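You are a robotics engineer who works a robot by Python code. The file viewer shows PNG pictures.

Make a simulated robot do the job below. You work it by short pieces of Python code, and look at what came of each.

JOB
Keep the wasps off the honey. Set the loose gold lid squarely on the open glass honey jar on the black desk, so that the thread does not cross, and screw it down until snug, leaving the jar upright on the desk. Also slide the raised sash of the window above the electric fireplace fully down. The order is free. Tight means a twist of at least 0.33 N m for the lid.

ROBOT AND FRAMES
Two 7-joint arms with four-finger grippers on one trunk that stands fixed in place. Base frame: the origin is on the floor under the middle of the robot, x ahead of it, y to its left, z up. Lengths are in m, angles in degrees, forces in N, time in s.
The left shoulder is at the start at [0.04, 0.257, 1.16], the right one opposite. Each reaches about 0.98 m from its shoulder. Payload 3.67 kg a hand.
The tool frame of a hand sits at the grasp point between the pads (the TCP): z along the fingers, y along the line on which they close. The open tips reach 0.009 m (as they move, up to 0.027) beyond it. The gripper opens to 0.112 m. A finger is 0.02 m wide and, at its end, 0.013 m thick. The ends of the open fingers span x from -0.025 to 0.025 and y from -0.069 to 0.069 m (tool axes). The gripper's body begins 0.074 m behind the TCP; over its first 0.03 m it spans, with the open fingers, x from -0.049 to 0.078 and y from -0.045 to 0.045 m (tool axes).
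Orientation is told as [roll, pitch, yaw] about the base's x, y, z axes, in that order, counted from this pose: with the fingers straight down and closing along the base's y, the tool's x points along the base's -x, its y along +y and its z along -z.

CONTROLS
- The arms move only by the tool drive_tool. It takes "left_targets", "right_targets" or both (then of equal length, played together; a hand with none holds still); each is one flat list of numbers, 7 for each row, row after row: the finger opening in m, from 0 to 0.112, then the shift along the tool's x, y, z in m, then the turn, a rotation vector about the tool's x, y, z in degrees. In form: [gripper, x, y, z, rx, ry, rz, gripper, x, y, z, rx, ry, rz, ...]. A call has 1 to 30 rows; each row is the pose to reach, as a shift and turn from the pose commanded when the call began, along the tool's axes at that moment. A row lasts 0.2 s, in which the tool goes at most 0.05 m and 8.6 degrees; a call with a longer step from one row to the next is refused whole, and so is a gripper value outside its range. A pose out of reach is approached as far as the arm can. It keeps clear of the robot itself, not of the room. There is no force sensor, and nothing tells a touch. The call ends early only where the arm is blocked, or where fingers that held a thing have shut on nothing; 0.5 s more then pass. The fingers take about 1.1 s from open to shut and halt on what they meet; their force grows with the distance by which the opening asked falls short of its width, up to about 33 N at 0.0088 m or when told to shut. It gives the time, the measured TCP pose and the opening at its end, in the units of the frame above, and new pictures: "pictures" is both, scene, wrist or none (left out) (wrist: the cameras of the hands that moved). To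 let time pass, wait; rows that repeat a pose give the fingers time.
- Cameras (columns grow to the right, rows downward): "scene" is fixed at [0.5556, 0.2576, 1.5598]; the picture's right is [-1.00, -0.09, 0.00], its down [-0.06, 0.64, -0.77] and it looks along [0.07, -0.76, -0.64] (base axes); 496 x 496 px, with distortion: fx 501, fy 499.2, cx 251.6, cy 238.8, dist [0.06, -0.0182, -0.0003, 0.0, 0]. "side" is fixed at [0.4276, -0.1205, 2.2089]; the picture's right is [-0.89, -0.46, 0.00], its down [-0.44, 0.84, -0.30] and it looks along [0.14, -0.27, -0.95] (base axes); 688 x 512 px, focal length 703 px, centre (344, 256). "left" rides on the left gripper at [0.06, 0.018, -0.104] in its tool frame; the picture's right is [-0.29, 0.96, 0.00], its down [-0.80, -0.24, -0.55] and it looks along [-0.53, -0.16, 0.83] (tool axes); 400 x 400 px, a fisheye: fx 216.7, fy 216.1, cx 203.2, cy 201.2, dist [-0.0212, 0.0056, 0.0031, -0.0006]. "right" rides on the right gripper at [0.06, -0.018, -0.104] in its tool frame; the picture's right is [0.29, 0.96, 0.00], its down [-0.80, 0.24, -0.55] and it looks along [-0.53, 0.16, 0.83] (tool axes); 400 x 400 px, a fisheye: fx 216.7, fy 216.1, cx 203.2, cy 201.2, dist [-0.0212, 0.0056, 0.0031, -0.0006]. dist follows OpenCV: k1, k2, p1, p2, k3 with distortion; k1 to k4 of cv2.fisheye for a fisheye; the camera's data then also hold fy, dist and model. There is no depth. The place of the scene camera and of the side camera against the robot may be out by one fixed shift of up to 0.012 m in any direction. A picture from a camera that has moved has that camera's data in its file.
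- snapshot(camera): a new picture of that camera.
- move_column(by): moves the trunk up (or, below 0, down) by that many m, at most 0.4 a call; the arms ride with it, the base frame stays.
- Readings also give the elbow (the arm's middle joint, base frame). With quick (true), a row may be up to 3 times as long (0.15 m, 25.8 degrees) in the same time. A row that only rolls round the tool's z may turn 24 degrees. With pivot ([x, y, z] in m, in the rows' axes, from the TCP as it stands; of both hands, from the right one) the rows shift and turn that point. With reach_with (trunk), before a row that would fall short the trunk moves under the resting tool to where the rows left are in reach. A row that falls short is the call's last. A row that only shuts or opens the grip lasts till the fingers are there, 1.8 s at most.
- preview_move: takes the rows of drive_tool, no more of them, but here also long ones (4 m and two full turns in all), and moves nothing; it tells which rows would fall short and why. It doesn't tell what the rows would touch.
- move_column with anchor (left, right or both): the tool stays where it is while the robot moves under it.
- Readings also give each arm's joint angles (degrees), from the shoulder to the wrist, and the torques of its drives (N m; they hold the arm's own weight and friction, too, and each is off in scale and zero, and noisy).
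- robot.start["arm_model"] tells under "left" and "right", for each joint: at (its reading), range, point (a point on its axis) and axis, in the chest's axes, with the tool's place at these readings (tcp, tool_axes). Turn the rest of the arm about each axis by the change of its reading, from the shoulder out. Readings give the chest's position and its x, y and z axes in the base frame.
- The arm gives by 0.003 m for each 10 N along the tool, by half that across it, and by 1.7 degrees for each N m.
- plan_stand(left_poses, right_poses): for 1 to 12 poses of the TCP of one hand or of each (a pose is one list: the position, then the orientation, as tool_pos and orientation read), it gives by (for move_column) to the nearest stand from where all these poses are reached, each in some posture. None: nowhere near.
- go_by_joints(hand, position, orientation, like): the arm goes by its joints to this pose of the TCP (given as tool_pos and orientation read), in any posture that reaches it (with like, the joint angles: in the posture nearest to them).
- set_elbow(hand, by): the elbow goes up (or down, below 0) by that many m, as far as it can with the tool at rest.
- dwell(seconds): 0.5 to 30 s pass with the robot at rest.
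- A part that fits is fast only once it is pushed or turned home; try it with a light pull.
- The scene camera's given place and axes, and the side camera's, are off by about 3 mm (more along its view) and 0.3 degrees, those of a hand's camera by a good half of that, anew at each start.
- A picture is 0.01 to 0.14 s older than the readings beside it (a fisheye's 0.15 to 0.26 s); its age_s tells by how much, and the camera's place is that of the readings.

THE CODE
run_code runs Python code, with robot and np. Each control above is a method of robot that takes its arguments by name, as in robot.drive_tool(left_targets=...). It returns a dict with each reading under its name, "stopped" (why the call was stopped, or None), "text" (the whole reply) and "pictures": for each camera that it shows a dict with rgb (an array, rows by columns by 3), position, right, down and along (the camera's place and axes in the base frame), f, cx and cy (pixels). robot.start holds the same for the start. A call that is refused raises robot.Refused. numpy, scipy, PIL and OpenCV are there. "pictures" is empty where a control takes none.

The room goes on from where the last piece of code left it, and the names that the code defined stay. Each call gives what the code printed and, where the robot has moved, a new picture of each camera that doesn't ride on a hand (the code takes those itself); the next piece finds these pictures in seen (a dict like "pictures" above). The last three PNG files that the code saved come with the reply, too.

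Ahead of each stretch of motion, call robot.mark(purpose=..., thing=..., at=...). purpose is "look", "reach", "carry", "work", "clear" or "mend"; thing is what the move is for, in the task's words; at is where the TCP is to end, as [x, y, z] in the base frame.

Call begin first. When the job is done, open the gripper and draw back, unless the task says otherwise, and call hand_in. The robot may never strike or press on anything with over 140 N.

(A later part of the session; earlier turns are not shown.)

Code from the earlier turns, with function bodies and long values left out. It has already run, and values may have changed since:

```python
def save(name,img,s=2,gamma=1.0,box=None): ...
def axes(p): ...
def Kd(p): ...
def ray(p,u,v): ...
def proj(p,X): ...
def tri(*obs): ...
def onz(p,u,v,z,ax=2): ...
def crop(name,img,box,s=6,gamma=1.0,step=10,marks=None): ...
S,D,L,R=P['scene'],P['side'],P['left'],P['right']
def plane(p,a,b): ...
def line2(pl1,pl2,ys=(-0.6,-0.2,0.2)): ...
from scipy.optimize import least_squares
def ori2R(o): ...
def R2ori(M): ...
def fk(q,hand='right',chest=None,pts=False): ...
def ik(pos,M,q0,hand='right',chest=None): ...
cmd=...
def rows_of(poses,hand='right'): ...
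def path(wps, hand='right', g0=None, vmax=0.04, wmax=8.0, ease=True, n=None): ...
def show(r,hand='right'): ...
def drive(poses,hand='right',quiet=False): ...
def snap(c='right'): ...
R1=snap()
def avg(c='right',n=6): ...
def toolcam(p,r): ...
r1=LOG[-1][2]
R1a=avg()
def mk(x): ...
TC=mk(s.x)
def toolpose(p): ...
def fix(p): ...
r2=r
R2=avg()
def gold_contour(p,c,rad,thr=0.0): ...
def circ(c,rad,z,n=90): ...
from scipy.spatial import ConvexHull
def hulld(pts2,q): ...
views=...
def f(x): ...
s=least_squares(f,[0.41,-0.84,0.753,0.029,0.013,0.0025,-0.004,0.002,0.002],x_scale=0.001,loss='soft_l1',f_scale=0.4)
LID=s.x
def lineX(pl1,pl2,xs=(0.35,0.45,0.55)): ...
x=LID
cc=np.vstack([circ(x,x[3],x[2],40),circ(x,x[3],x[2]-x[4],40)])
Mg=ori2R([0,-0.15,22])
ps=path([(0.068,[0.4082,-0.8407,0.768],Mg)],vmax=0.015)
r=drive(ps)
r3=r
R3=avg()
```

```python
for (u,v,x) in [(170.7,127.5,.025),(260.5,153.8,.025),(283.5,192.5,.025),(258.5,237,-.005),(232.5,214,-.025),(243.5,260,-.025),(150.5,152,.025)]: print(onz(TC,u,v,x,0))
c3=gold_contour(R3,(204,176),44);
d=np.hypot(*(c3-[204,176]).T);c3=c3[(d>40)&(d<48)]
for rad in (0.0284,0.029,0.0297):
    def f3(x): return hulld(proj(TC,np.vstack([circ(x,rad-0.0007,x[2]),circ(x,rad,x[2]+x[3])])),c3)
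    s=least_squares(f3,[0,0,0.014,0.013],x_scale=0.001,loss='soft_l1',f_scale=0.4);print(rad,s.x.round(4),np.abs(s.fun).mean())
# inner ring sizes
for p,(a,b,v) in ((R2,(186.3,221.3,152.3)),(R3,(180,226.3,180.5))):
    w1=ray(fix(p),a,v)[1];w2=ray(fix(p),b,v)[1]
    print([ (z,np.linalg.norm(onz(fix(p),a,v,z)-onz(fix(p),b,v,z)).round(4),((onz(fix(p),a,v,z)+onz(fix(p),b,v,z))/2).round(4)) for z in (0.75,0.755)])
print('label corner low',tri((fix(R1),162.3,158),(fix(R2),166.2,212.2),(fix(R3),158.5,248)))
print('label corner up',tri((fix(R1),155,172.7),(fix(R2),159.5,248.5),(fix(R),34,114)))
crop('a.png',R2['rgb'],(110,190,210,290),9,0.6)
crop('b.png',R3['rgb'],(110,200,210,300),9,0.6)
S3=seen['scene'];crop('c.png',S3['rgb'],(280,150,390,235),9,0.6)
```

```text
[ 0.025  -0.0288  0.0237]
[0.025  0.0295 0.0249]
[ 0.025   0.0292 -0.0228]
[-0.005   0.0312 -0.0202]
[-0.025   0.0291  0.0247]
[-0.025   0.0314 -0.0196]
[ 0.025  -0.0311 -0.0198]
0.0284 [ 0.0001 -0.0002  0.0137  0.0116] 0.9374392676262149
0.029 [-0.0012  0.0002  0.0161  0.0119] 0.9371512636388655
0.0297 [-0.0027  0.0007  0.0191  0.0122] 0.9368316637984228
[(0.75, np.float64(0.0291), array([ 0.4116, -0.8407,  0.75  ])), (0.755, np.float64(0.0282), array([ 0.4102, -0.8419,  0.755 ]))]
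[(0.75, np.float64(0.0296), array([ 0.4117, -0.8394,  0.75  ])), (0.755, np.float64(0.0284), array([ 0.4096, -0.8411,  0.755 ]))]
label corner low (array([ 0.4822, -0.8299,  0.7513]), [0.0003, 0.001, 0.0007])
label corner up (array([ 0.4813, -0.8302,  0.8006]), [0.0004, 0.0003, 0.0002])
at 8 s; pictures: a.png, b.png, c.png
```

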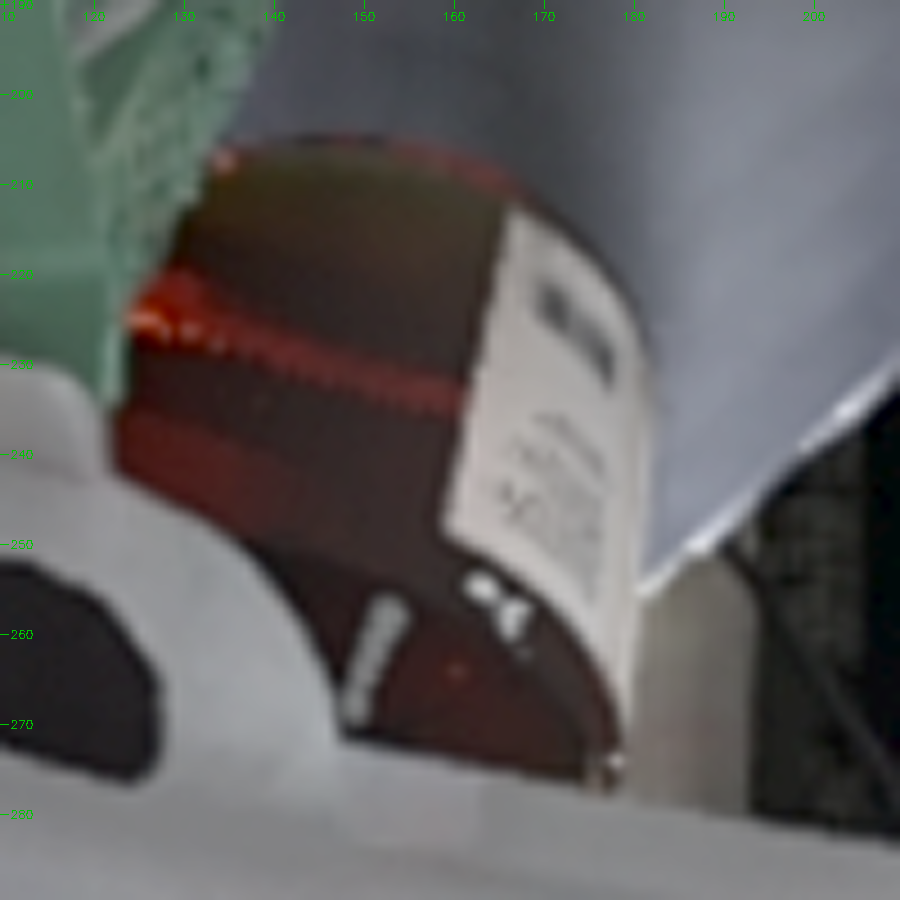

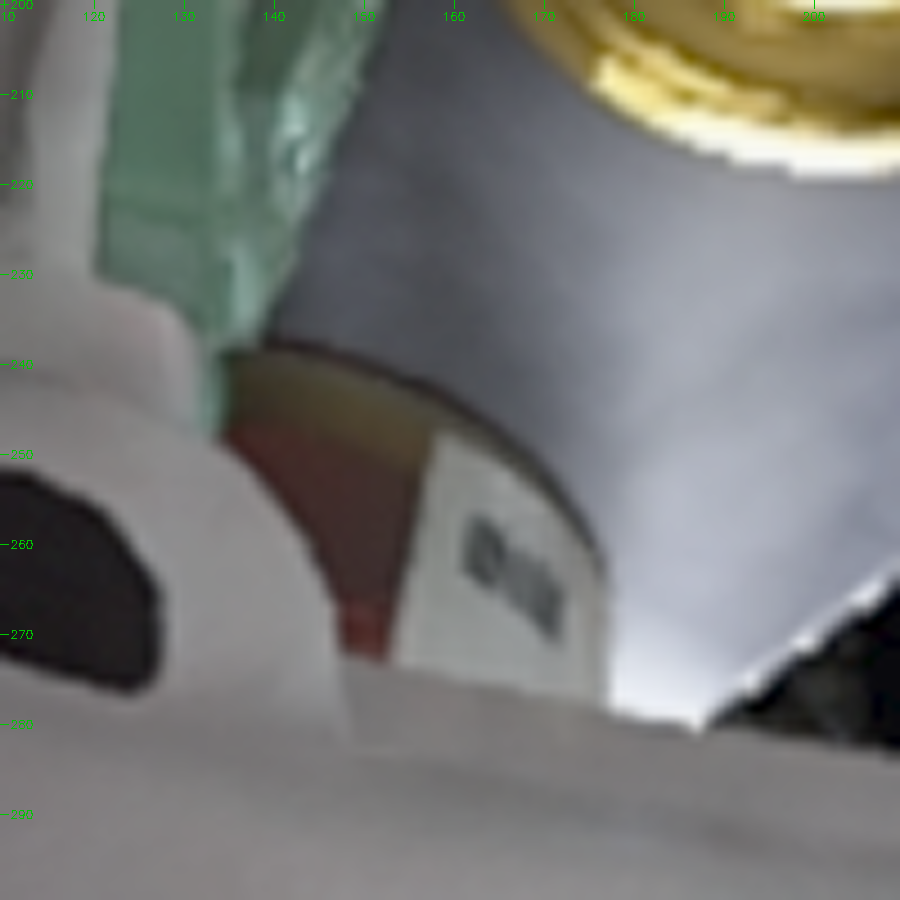

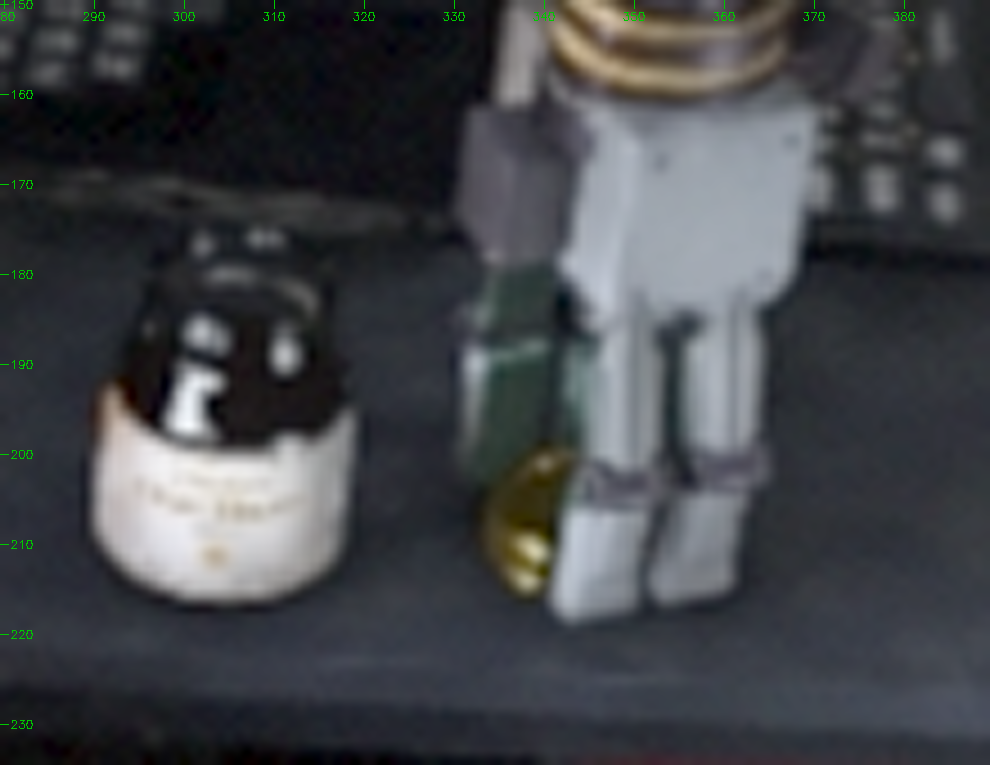

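```python
Sx=dict(S);Sx['cx']=S['cx']+LID[5]*1000;Sx['cy']=S['cy']+LID[6]*1000
Dx=dict(D);Dx['cx']=D['cx']+LID[7]*1000;Dx['cy']=D['cy']+LID[8]*1000
print(tri((Sx,306.5,181),(Dx,460.5,157.5),(fix(R),23.5,133.5),(fix(R1),138.5,210.5)))
J=[0.518,-0.829]
cc=np.vstack([circ(J,0.0365,0.7513,40),circ(J,0.0365,0.8006,40),circ(J,0.026,0.838,40)])
crop('a.png',R['rgb'],(5,95,75,160),13,0.6,marks=proj(fix(R),cc))
crop('b.png',R1a['rgb'],(105,145,195,240),10,0.6,marks=proj(fix(R1),cc))
crop('c.png',D['rgb'],(425,135,490,200),13,0.6,marks=proj(Dx,cc))
for jx,jy in ((0.516,-0.829),(0.52,-0.834),(0.524,-0.838)):
  ps=[(0.,[0.445,-0.835,0.895],ori2R([0,0,125])),(0.,[jx,jy,0.885],ori2R([0,0,125])),(0.,[jx,jy,0.845],ori2R([0,0,125])),(0.,[jx,jy,0.84],ori2R([0,0,0])),(0.,[jx,jy,0.835],ori2R([0,0,-150]))]
  print(robot.preview_move(right_targets=rows_of(ps))['text'])
  print(ik(np.array([jx,jy,0.85]),ori2R([0,0,22]),np.array(r3['right_joint angles']),chest=r3['chest position']))
print(fk(np.array(r3['right_joint angles']),chest=r3['chest position']),r3['chest axes'])
```

```text
(array([ 0.5161, -0.827 ,  0.8381]), [0.002, 0.0027, 0.0033, 0.0033])
every row is in reach
(array([ 68.58428823,  60.9790513 , -56.69609903,  24.14778692,
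        72.78009216, -86.46085022, -61.32177649]), np.float64(0.005768820584561851))
every row is in reach
(array([ 75.6222177 ,  54.60264652, -62.32395434,  10.26884254,
        72.9388072 , -84.59429577, -67.57232284]), np.float64(0.2832651422457477))
right hand would fall short: row 3, 4, 5 (row 3: joint 7 at its end (1 is at the shoulder); short by 0.021 m and 0.0 degrees; the last pose is in reach with the trunk moved by -0.05 m; with reach_with the robot looks for a place from which the rows are in reach)
(array([ 75.59909342,  54.33614425, -60.62470093,   9.92747151,
        71.23517914, -84.20200313, -67.72554983]), np.float64(3.058291794996948))
(array([ 0.40537138, -0.84050657,  0.77508146]), array([[-0.92745635, -0.373934  ,  0.00809281],
       [-0.3739343 ,  0.92745618, -0.00213693],
       [-0.00670605, -0.00501014, -1.00000147]])) [[1.0, 0.0001, -0.0038], [-0.0001, 1.0, 0.0028], [0.0038, -0.0028, 1.0]]
at 8 s; pictures: scene, side, a.png, b.png, c.png
```

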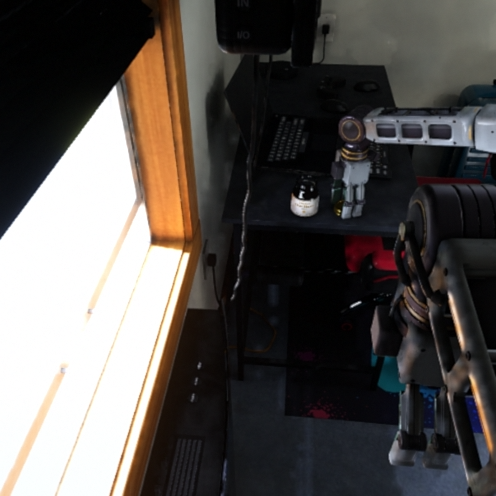

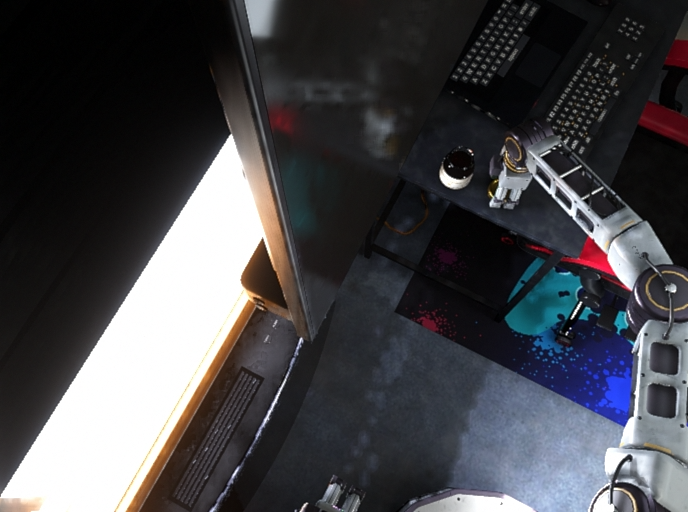

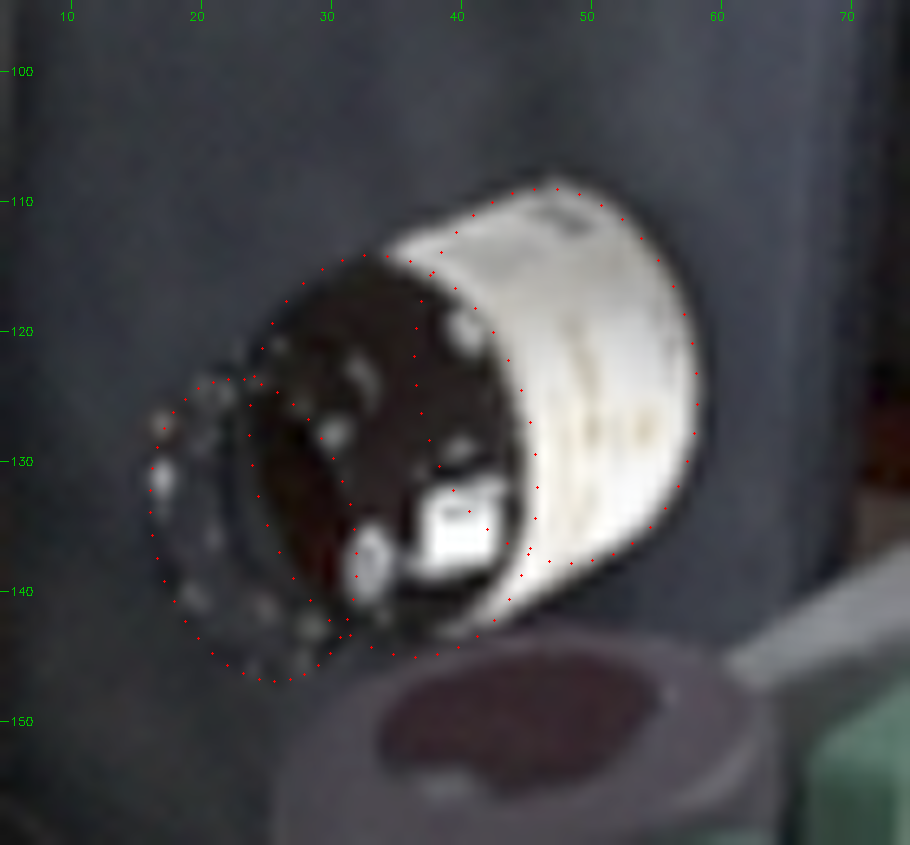

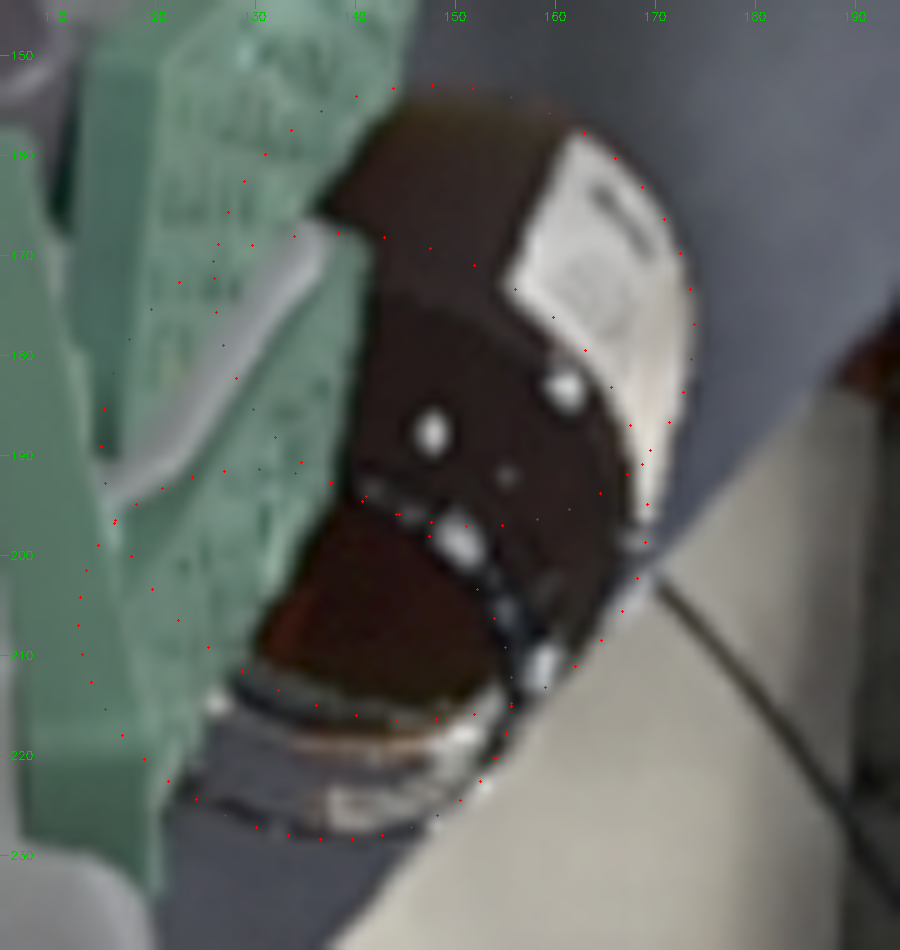

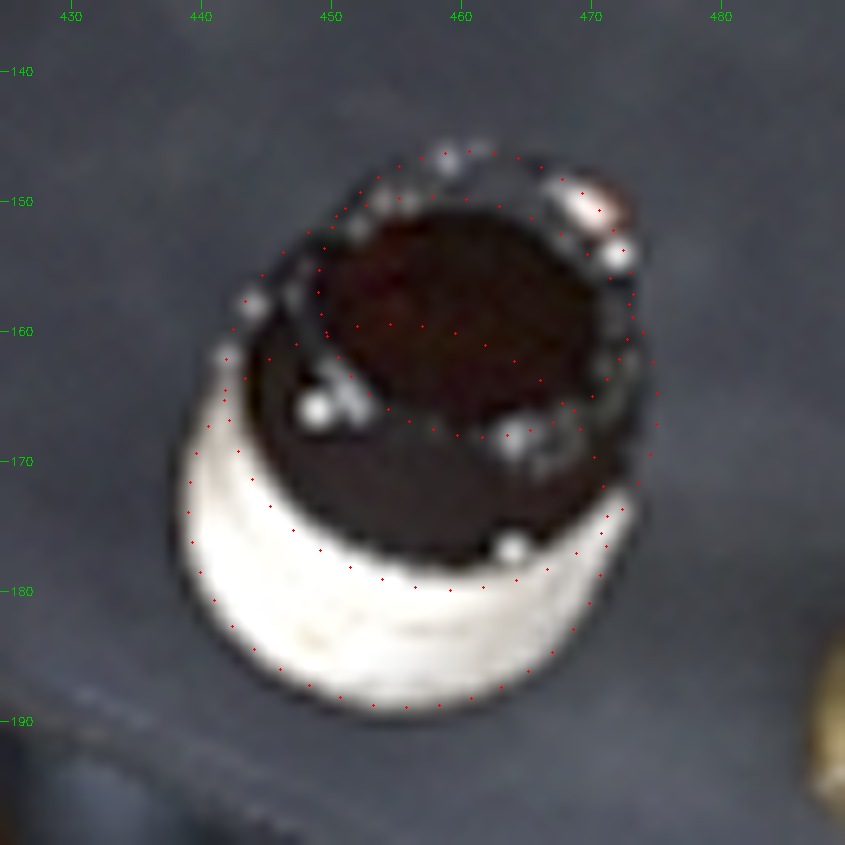

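```python
robot.mark(purpose='carry',thing='gold lid',at=[0.517,-0.829,0.857])
ps=path([(0.,[0.4085,-0.8405,0.80],ori2R([0,0,30])),(0.,[0.418,-0.838,0.87],ori2R([0,0,80])),(0.,[0.445,-0.835,0.893],ori2R([0,0,120]))],vmax=0.02)
r=drive(ps)
r=robot.move_column(by=-0.07,anchor='right');show(r);r4=r
R4=avg();print(toolpose(R4))
crop('a.png',R4['rgb'],(0,0,400,400),2.5,0.7,step=20)
crop('b.png',R4['rgb'],(70,30,270,230),5,0.6,marks=proj(fix(R4),cc))
```

```text
t 10.8 stopped None 
 pos [0.4434, -0.8342, 0.8955] cmd [ 0.445 -0.835  0.893] 
 ori [0.3, 0.2, 119.9] cmd [  0.   0. 120.] gap 0.0585 
 q [48.8, 81.2, -44.9, 53.1, 82.7, -89.6, -150.3] 
 tau [14.48, 17.33, 12.29, 0.78, -0.16, -0.12, -0.06] elbow [0.1116, -0.5988, 1.1254] chest [0.0048, -0.0045, 1.1592]
t 12.4 stopped None 
 pos [0.4449, -0.8333, 0.8952] cmd [ 0.445 -0.835  0.893] 
 ori [0.0, 0.0, 120.2] cmd [  0.   0. 120.] gap 0.0585 
 q [56.1, 80.9, -41.2, 53.2, 76.5, -98.8, -151.2] 
 tau [14.58, 14.1, 11.51, 1.91, -0.09, 0.05, -0.03] elbow [0.1173, -0.6013, 1.0665] chest [0.0039, -0.0029, 1.0879]
(array([ 0.44510578, -0.83121965,  0.89525546]), array([[ 5.05267086e-01, -8.62961991e-01, -1.33182616e-03],
       [-8.62962231e-01, -5.05268109e-01,  5.71246190e-04],
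       [-1.16589304e-03,  8.60683780e-04, -9.99998950e-01]]))
at 12 s; pictures: scene, side, a.png, b.png
```

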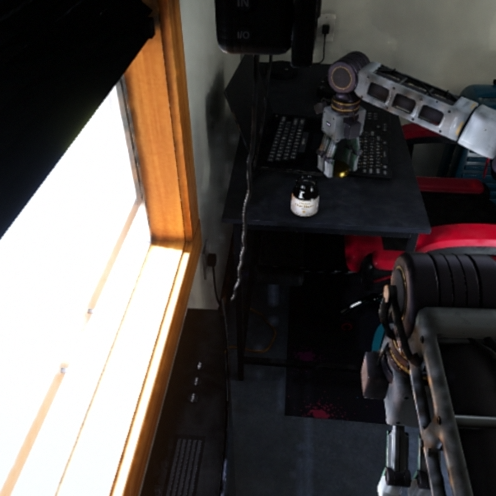

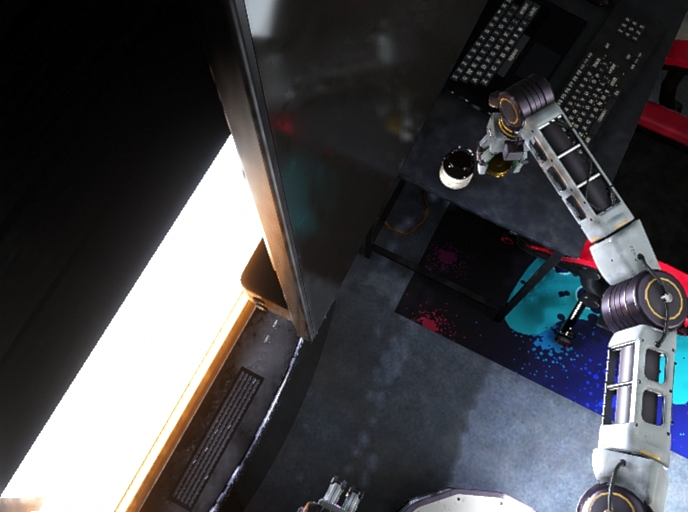

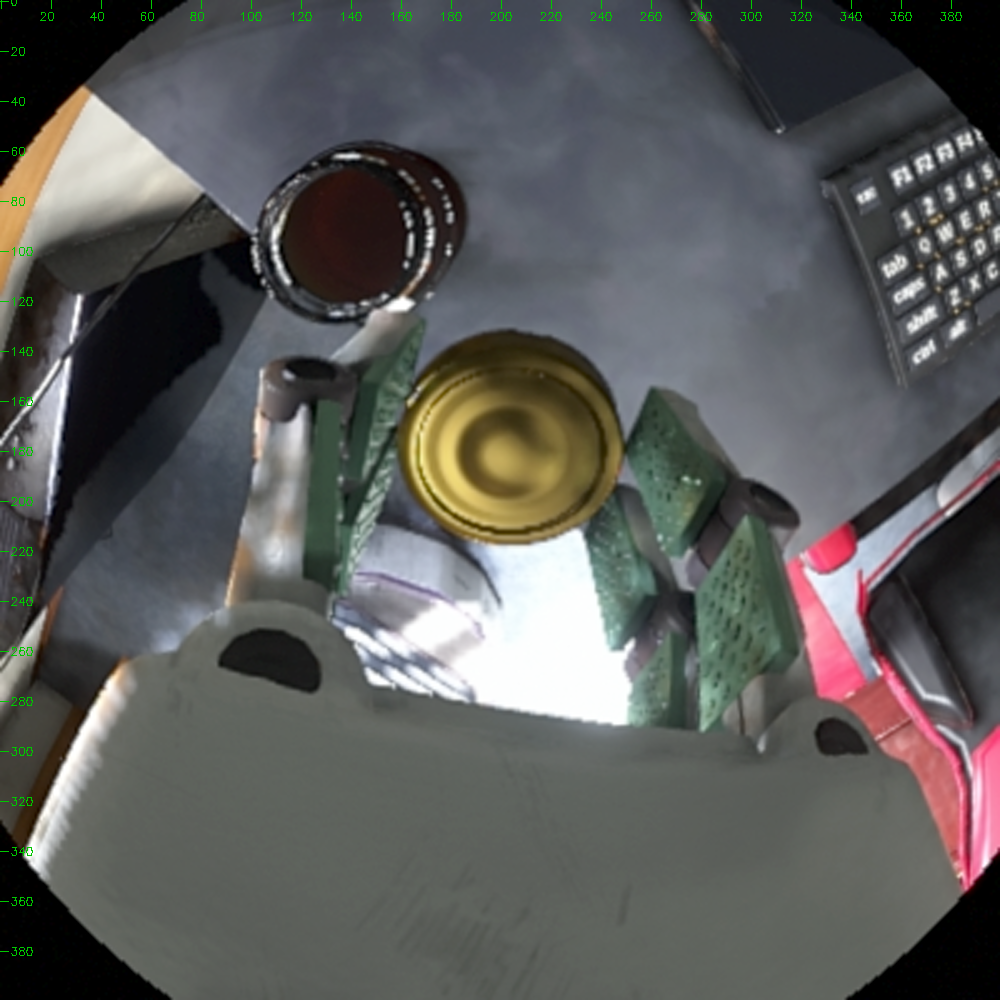

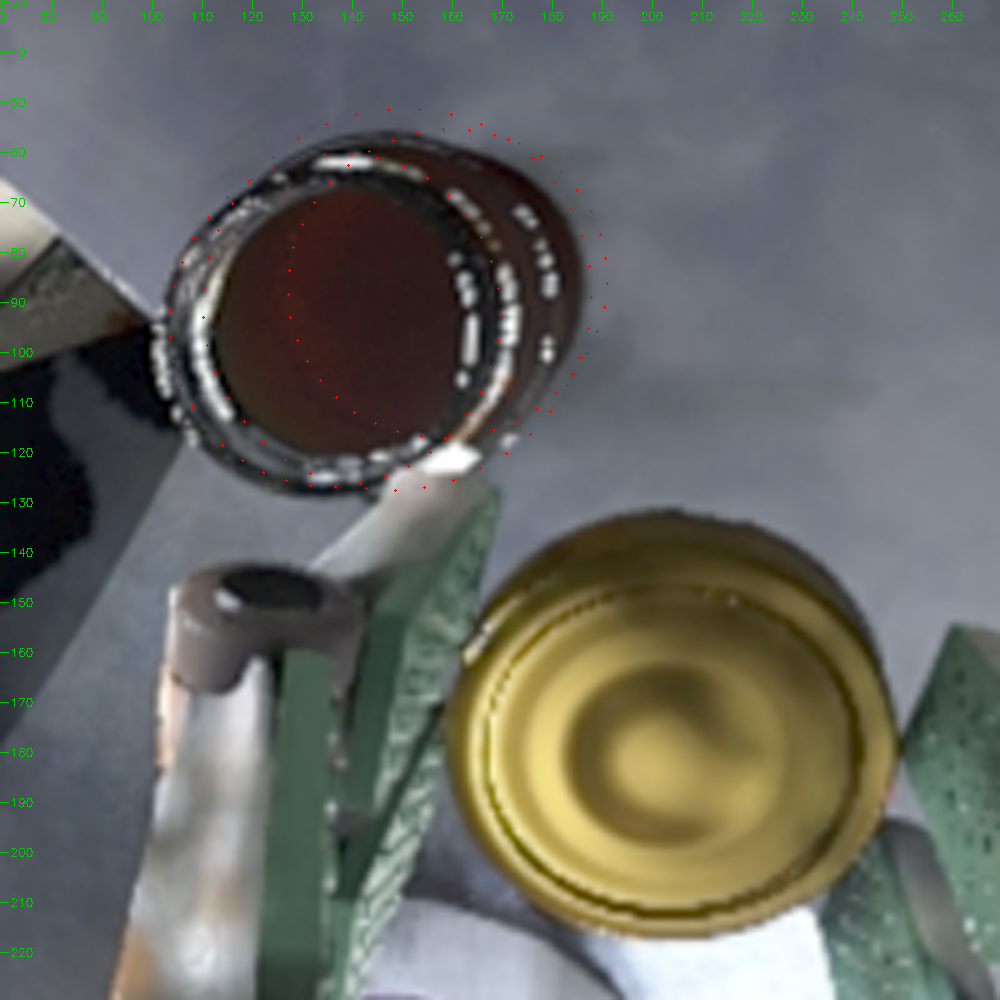

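```python
crop('a.png',R4['rgb'],(92,45,197,140),10,0.6)
for p,rr in ((R,robot.start),(R1,r1),(R2,r2),(R3,r3),(R4,r4)):
    M=ori2R(rr['right_orientation']);print(toolcam(p,rr)['position'].round(4),(p['position']-toolpose(p)[1]@[0.06,-0.018,-0.104]-rr['right_tool_pos']).round(4),R2ori(toolpose(p)[1]).round(2),rr['right_orientation'])
c4=gold_contour(R4,(204,176),44);d=np.hypot(*(c4-[204,175]).T);c4=c4[(d>40)&(d<47)]
for rad in (0.0284,0.029):
    def f3(x): return hulld(proj(TC,np.vstack([circ(x,rad-0.0007,x[2]),circ(x,rad,x[2]+x[3])])),c4)
    s=least_squares(f3,[0,0,0.014,0.013],x_scale=0.001,loss='soft_l1',f_scale=0.3);print(rad,s.x.round(4),np.abs(s.fun).mean())
x=s.x
crop('b.png',R4['rgb'],(145,120,265,230),8,0.6,marks=proj(TC,np.vstack([circ(x,rad-0.0007,x[2]),circ(x,rad,x[2]+x[3])])))
```

```text
[ 0.0613 -0.0169 -0.1056] [-0.0013  0.001   0.0015] [-0.11  0.03 -0.03] [0.0, 0.0, -0.1]
[ 0.0606 -0.0166 -0.1051] [-0.0011  0.0012  0.0011] [1.000e-02 1.700e-01 2.193e+01] [-0.1, 0.2, 22.0]
[ 0.0595 -0.018  -0.1053] [0.0004 0.0002 0.0013] [1.000e-02 2.100e-01 2.206e+01] [0.0, 0.2, 22.0]
[ 0.0591 -0.0167 -0.1053] [0.0006 0.0014 0.0013] [-0.13 -0.27 22.09] [0.0, -0.2, 22.1]
[ 0.0593 -0.0182 -0.1053] [-0.0004  0.0006  0.0014] [ 5.0000e-02 -7.0000e-02  1.2035e+02] [0.0, 0.0, 120.2]
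0.0284 [-0.0014 -0.0002  0.0162  0.0152] 0.5367143259933722
0.029 [-0.0028  0.0002  0.0188  0.0155] 0.5361999406806106
at 12 s; pictures: a.png, b.png
```

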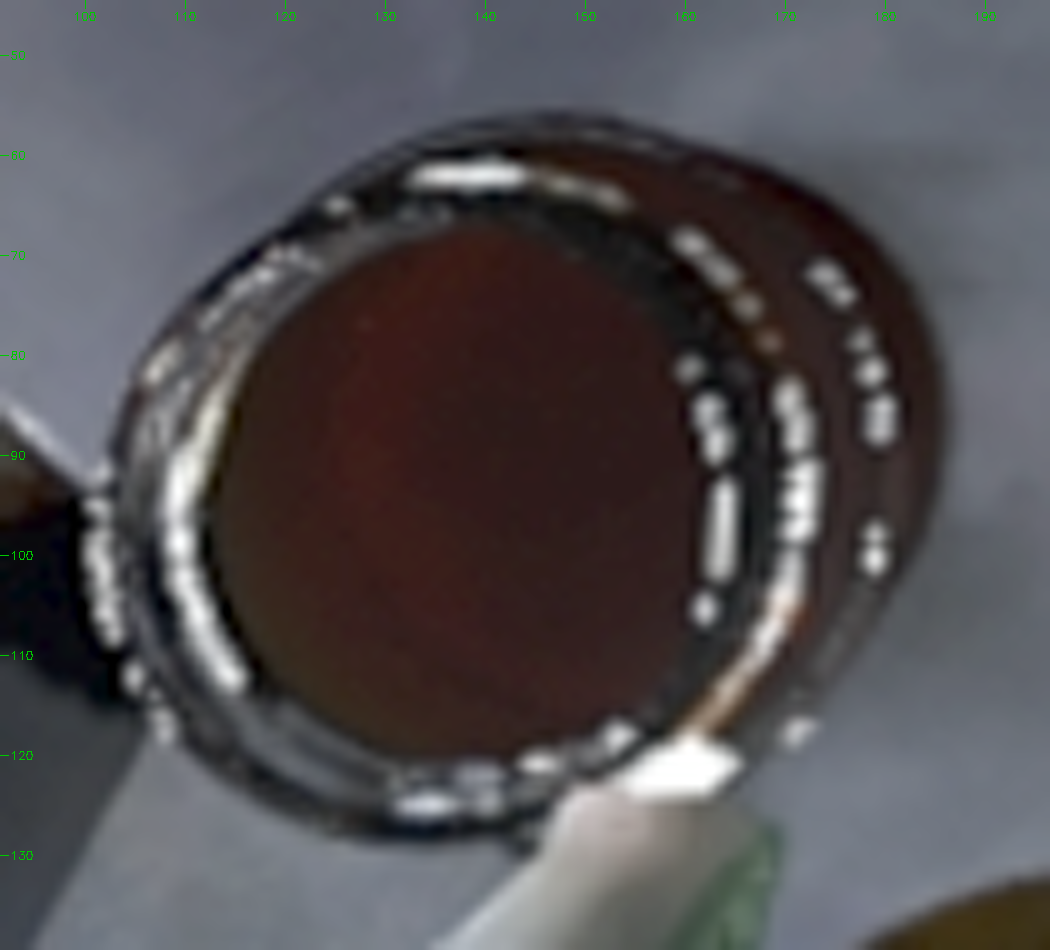

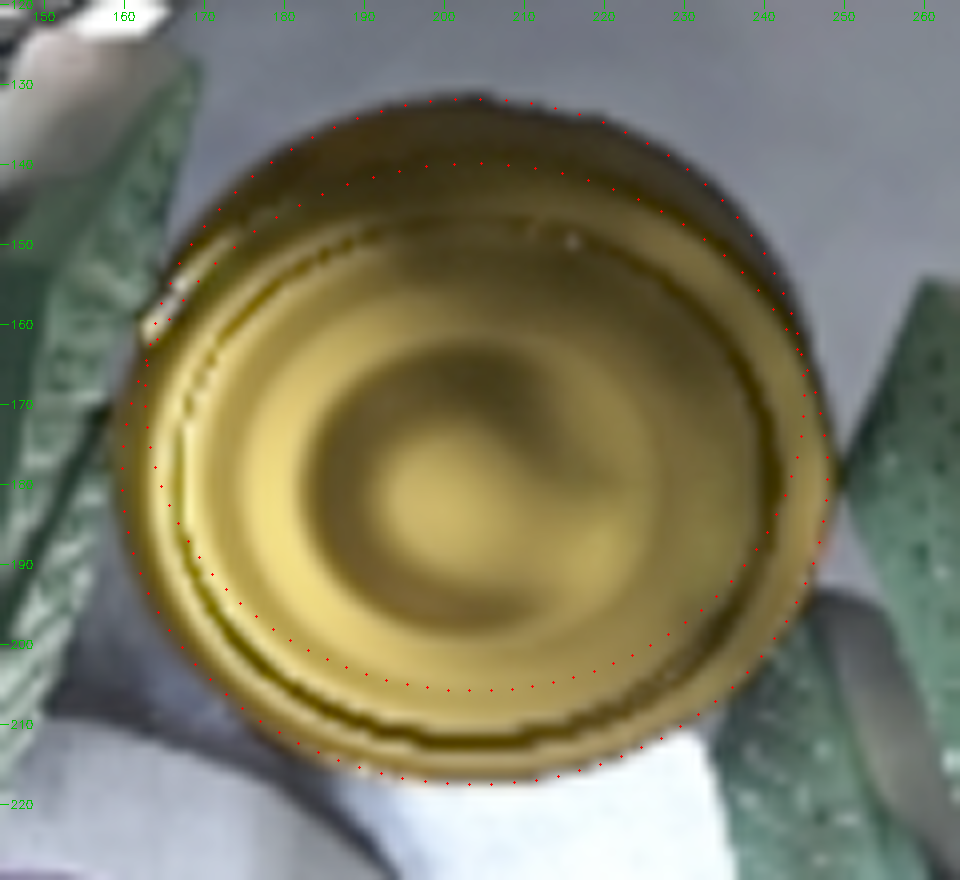

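```python
C0=np.array([0.06,-0.0178,-0.1053])
def tp(p,rr):
    t,M=toolpose(p);return (t+np.array(rr['right_tool_pos'])+[-0.0003,0.0008,0])/2,M
def fx(p,rr):
    t,M=tp(p,rr);q=dict(p);q['position']=t+M@TC['position']
    for k in ('right','down','along'): q[k]=M@TC[k]
    return q
F0,F1,F2,F3,F4=fx(R,robot.start),fx(R1a,r1),fx(R2,r2),fx(R3,r3),fx(R4,r4)
def fitc(p,pts,z):
    X=np.array([ray(p,u,v)[0]+ray(p,u,v)[1]*(z-p['position'][2])/ray(p,u,v)[1][2] for u,v in pts])
    s=least_squares(lambda x:np.hypot(X[:,0]-x[0],X[:,1]-x[1])-x[2],[X[:,0].mean(),X[:,1].mean(),0.026],x_scale=0.001);return s.x.round(4),np.abs(s.fun).mean().round(4)
rim4=[(101.5,92),(100.7,100),(103.5,112),(109,120),(118,126),(130,128.7),(140,128),(167.5,92),(167,100),(164,110),(160,116),(140,64),(150,66),(158,71),(165,81)]
hon4=[(140,67),(150,70),(158,78),(161.5,93),(160,108),(150,117),(137,120.5),(125,117),(116,109),(112.5,97),(116,82),(126,71)]
body4=[(186,87),(183,73),(175,64),(160,58),(147,55.7),(135,58),(125,62.5),(184,100),(178,112)]
rim1=[(123,224.5),(130,227.3),(138,228.3),(146,227),(153,222.5),(157,214),(156,205),(150,197),(141,192.5)]
print(tp(R4,r4)[0])
for z in (0.832,0.838,0.844): print(z,'rim4',fitc(F4,rim4,z),'rim1',fitc(F1,rim1,z))
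for z in (0.815,0.825,0.835): print(z,'honey',fitc(F4,hon4,z))
for z in (0.77,0.79,0.81): print(z,'body',fitc(F4,body4,z))
print('label corner low',tri((F1,162.3,158),(F2,166.2,212.6),(F3,157.8,247.3)))
print('label corner up',tri((F1,155,172.7),(F2,158.8,249),(F0,34,114)))
print('lid center',tri((F1,186.8,113.4),(F2,203.8,152.3),(F0,45.3,78.8),(F3,203.2,180.5)))
print('laptop corner',tri((F1,84.5,70),(F2,51,83),(F4,311.5,52.5)),'esc',tri((F1,90,30),(F2,51.5,25),(F4,346,77)))
J=[0.517,-0.827];cc=np.vstack([circ(J,0.035,0.7513,50),circ(J,0.035,0.8006,50),circ(J,0.026,0.838,50)])
crop('a.png',R4['rgb'],(92,45,197,140),10,0.6,marks=proj(F4,cc))
crop('b.png',R1a['rgb'],(105,145,195,240),10,0.6,marks=proj(F1,cc))
```

```text
[ 0.44464151 -0.83252794  0.89524269]
0.832 rim4 (array([ 0.5187, -0.8257,  0.0275]), np.float64(0.0004)) rim1 (array([ 0.5209, -0.8286,  0.0285]), np.float64(0.0005))
0.838 rim4 (array([ 0.5178, -0.8275,  0.0265]), np.float64(0.0004)) rim1 (array([ 0.5159, -0.8294,  0.0276]), np.float64(0.0005))
0.844 rim4 (array([ 0.5168, -0.8293,  0.0255]), np.float64(0.0004)) rim1 (array([ 0.511 , -0.8302,  0.0268]), np.float64(0.0005))
0.815 honey (array([ 0.5198, -0.8247,  0.0232]), np.float64(0.0006))
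0.825 honey (array([ 0.5182, -0.8274,  0.0219]), np.float64(0.0005))
0.835 honey (array([ 0.5167, -0.8302,  0.0206]), np.float64(0.0005))
0.77 body (array([ 0.5202, -0.8215,  0.0405]), np.float64(0.0008))
0.79 body (array([ 0.5177, -0.8263,  0.0369]), np.float64(0.0008))
0.81 body (array([ 0.5152, -0.831 ,  0.0334]), np.float64(0.0007))
label corner low (array([ 0.4822, -0.8289,  0.7494]), [0.0, 0.0001, 0.0001])
label corner up (array([ 0.4808, -0.8294,  0.8002]), [0.0006, 0.0005, 0.0001])
lid center (array([ 0.409 , -0.8403,  0.7538]), [0.001, 0.0002, 0.0005, 0.0006])
laptop corner (array([ 0.4376, -0.9957,  0.7467]), [0.0013, 0.0011, 0.0004]) esc (array([ 0.3876, -1.0198,  0.7527]), [0.0015, 0.0015, 0.0013])
at 12 s; pictures: a.png, b.png
```

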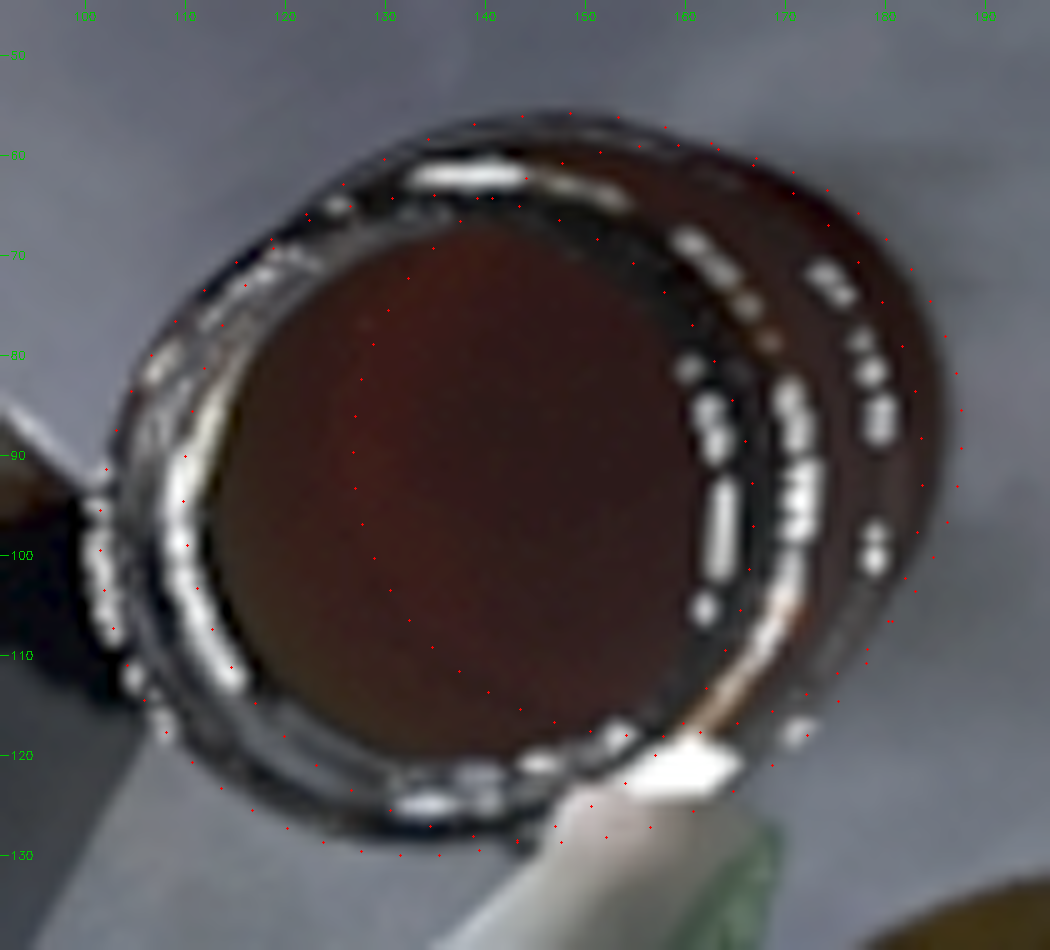

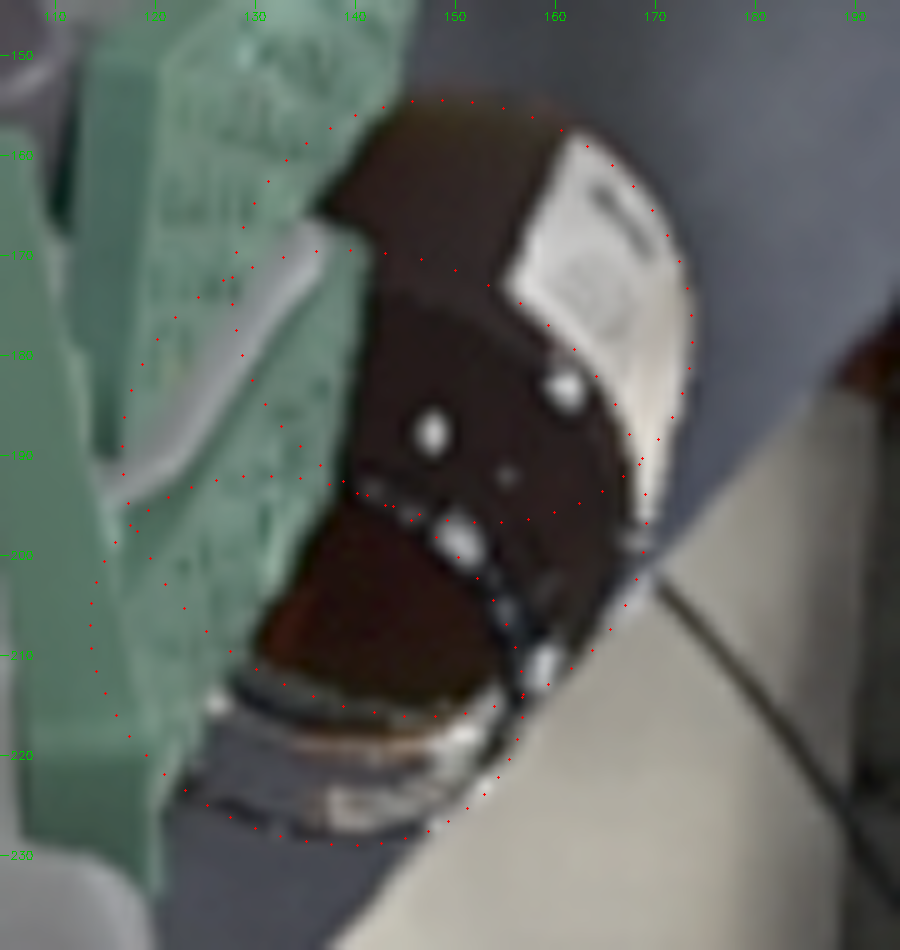

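```python
cmd['right']=[tp(R4,r4)[0],ori2R([0.03,-0.03,120.25])]
ps=path([(0.,[0.505,-0.8293,0.887],ori2R([0,0,120])),(0.,[0.5176,-0.8284,0.873],ori2R([0,0,120]))],vmax=0.016)
print(robot.preview_move(right_targets=rows_of(ps))['text'])
r5=drive(ps);R5=avg();print(tp(R5,r5)[0],toolpose(R5)[0],R2ori(toolpose(R5)[1]));F5=fx(R5,r5)
J=[0.5175,-0.8275];cc=np.vstack([circ(J,0.035,0.7513,50),circ(J,0.035,0.8006,50),circ(J,0.026,0.838,50)])
crop('a.png',R5['rgb'],(130,70,280,230),6,0.6,marks=proj(F5,cc))
S5=avg('scene');D5=avg('side')
crop('b.png',S5['rgb'],(270,140,350,225),11,0.5)
crop('c.png',D5['rgb'],(420,115,510,200),11,0.5)
```

```text
every row is in reach
t 14.3 stopped None 
 pos [0.5174, -0.8312, 0.8728] cmd [ 0.5176 -0.8284  0.873 ] 
 ori [0.3, 0.1, 119.8] cmd [  0.   0. 120.] gap 0.0585 
 q [72.5, 63.2, -43.5, 30.7, 59.1, -98.0, -157.8] 
 tau [20.38, 6.89, 6.54, 4.99, -0.13, 0.06, -0.02] elbow [0.2172, -0.5621, 1.0576] chest [0.0044, -0.0028, 1.0882]
[ 0.51768184 -0.83050588  0.87206001] [ 0.51826367 -0.83061176  0.87132002] [1.29592260e-01 1.95888917e-02 1.19777279e+02]
at 14 s; pictures: scene, side, a.png, b.png, c.png
```

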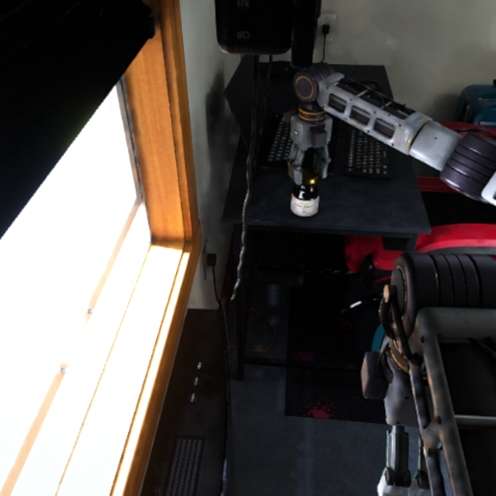

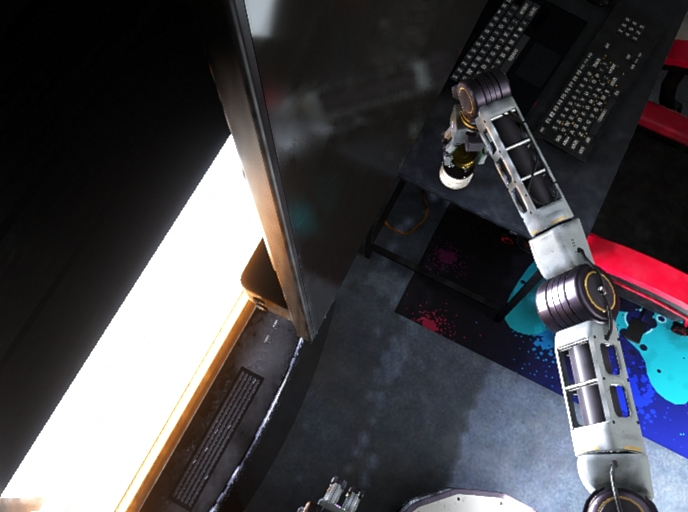

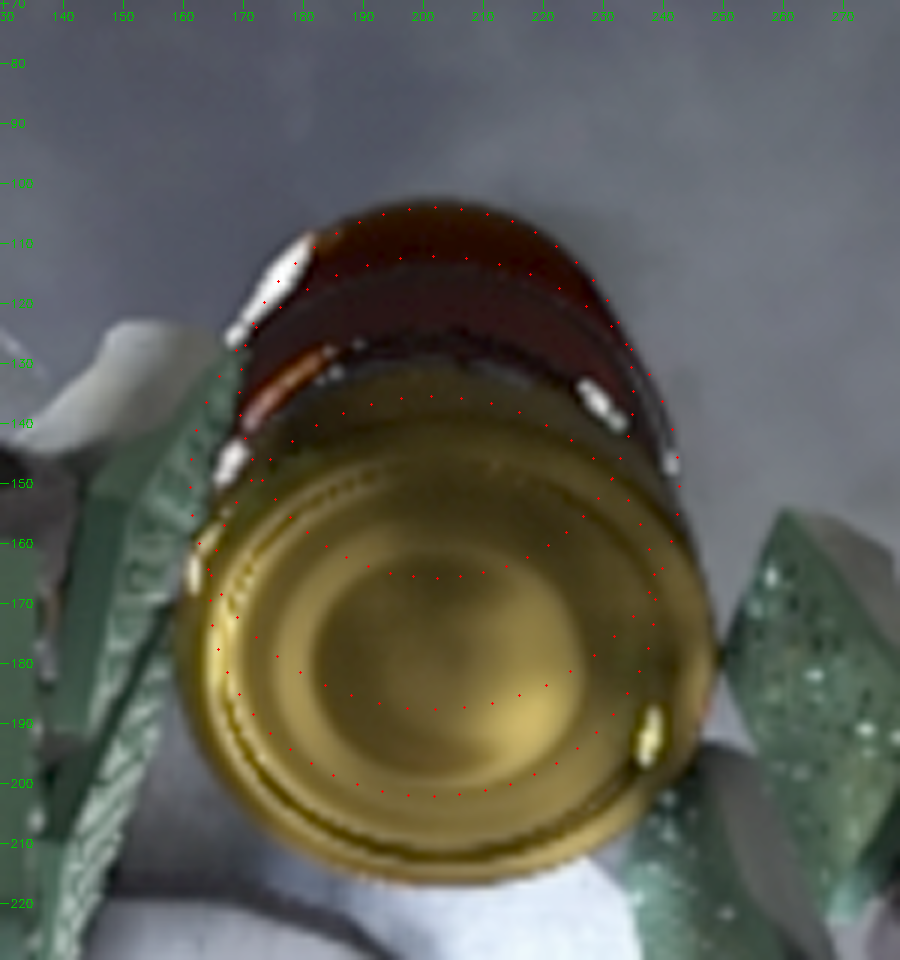

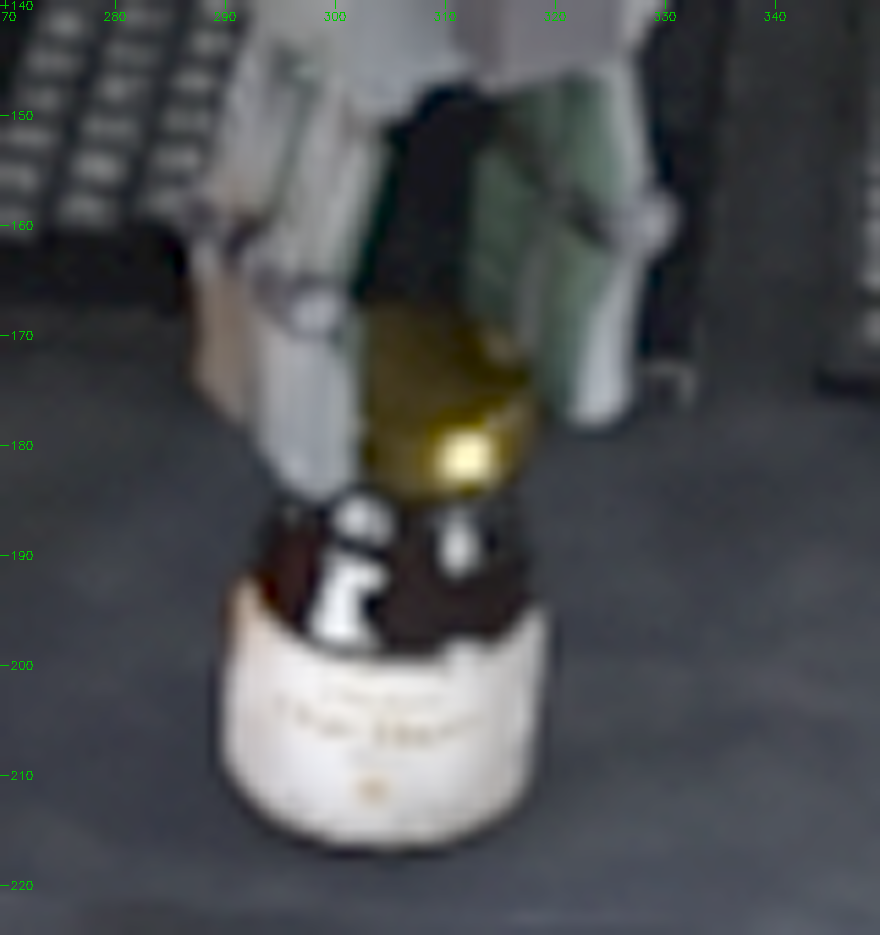

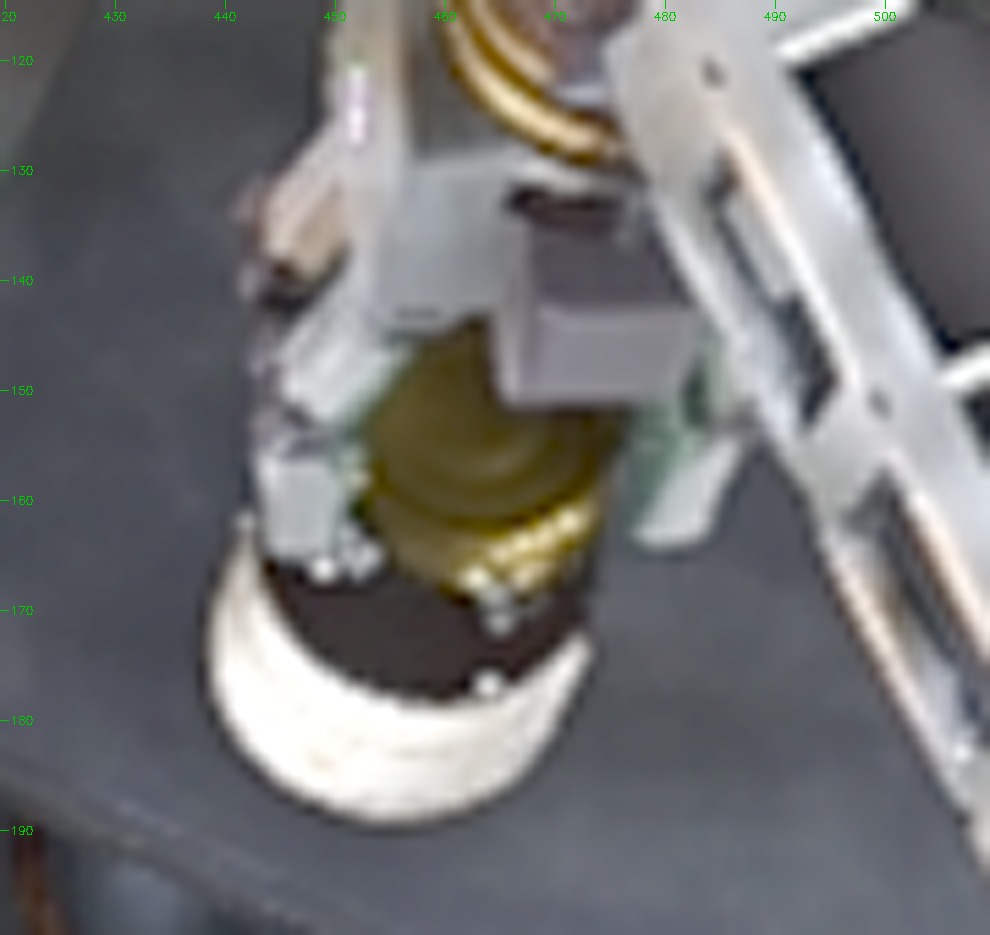

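```python
XY=[0.5180,-0.8263]
Mj=ori2R([-0.1,0,120])
r6=drive([(0.,XY+[z],Mj) for z in (0.8725,0.871,0.868,0.865,0.863)])
R6=avg(n=3);print(tp(R6,r6)[0],toolpose(R6)[0],R2ori(toolpose(R6)[1]));F6=fx(R6,r6)
crop('a.png',R6['rgb'],(130,70,280,230),6,0.6,marks=proj(F6,cc))
crop('b.png',avg('scene',3)['rgb'],(270,140,350,225),11,0.5)
```

```text
t 15.8 stopped None 
 pos [0.5187, -0.8294, 0.8643] cmd [ 0.518  -0.8263  0.863 ] 
 ori [-0.2, 0.1, 119.8] cmd [-1.0e-01  0.0e+00  1.2e+02] gap 0.0585 
 q [70.5, 63.6, -42.8, 31.7, 60.2, -97.0, -157.3] 
 tau [19.46, 7.65, 7.0, 5.6, -0.12, 0.17, 0.03] elbow [0.215, -0.5591, 1.0549] chest [0.0044, -0.0028, 1.0882]
[ 0.51844675 -0.82820831  0.86346448] [ 0.51849349 -0.82781662  0.86262896] [-3.44745678e-01  6.29389323e-02  1.19865313e+02]
at 16 s; pictures: scene, side, a.png, b.png
```

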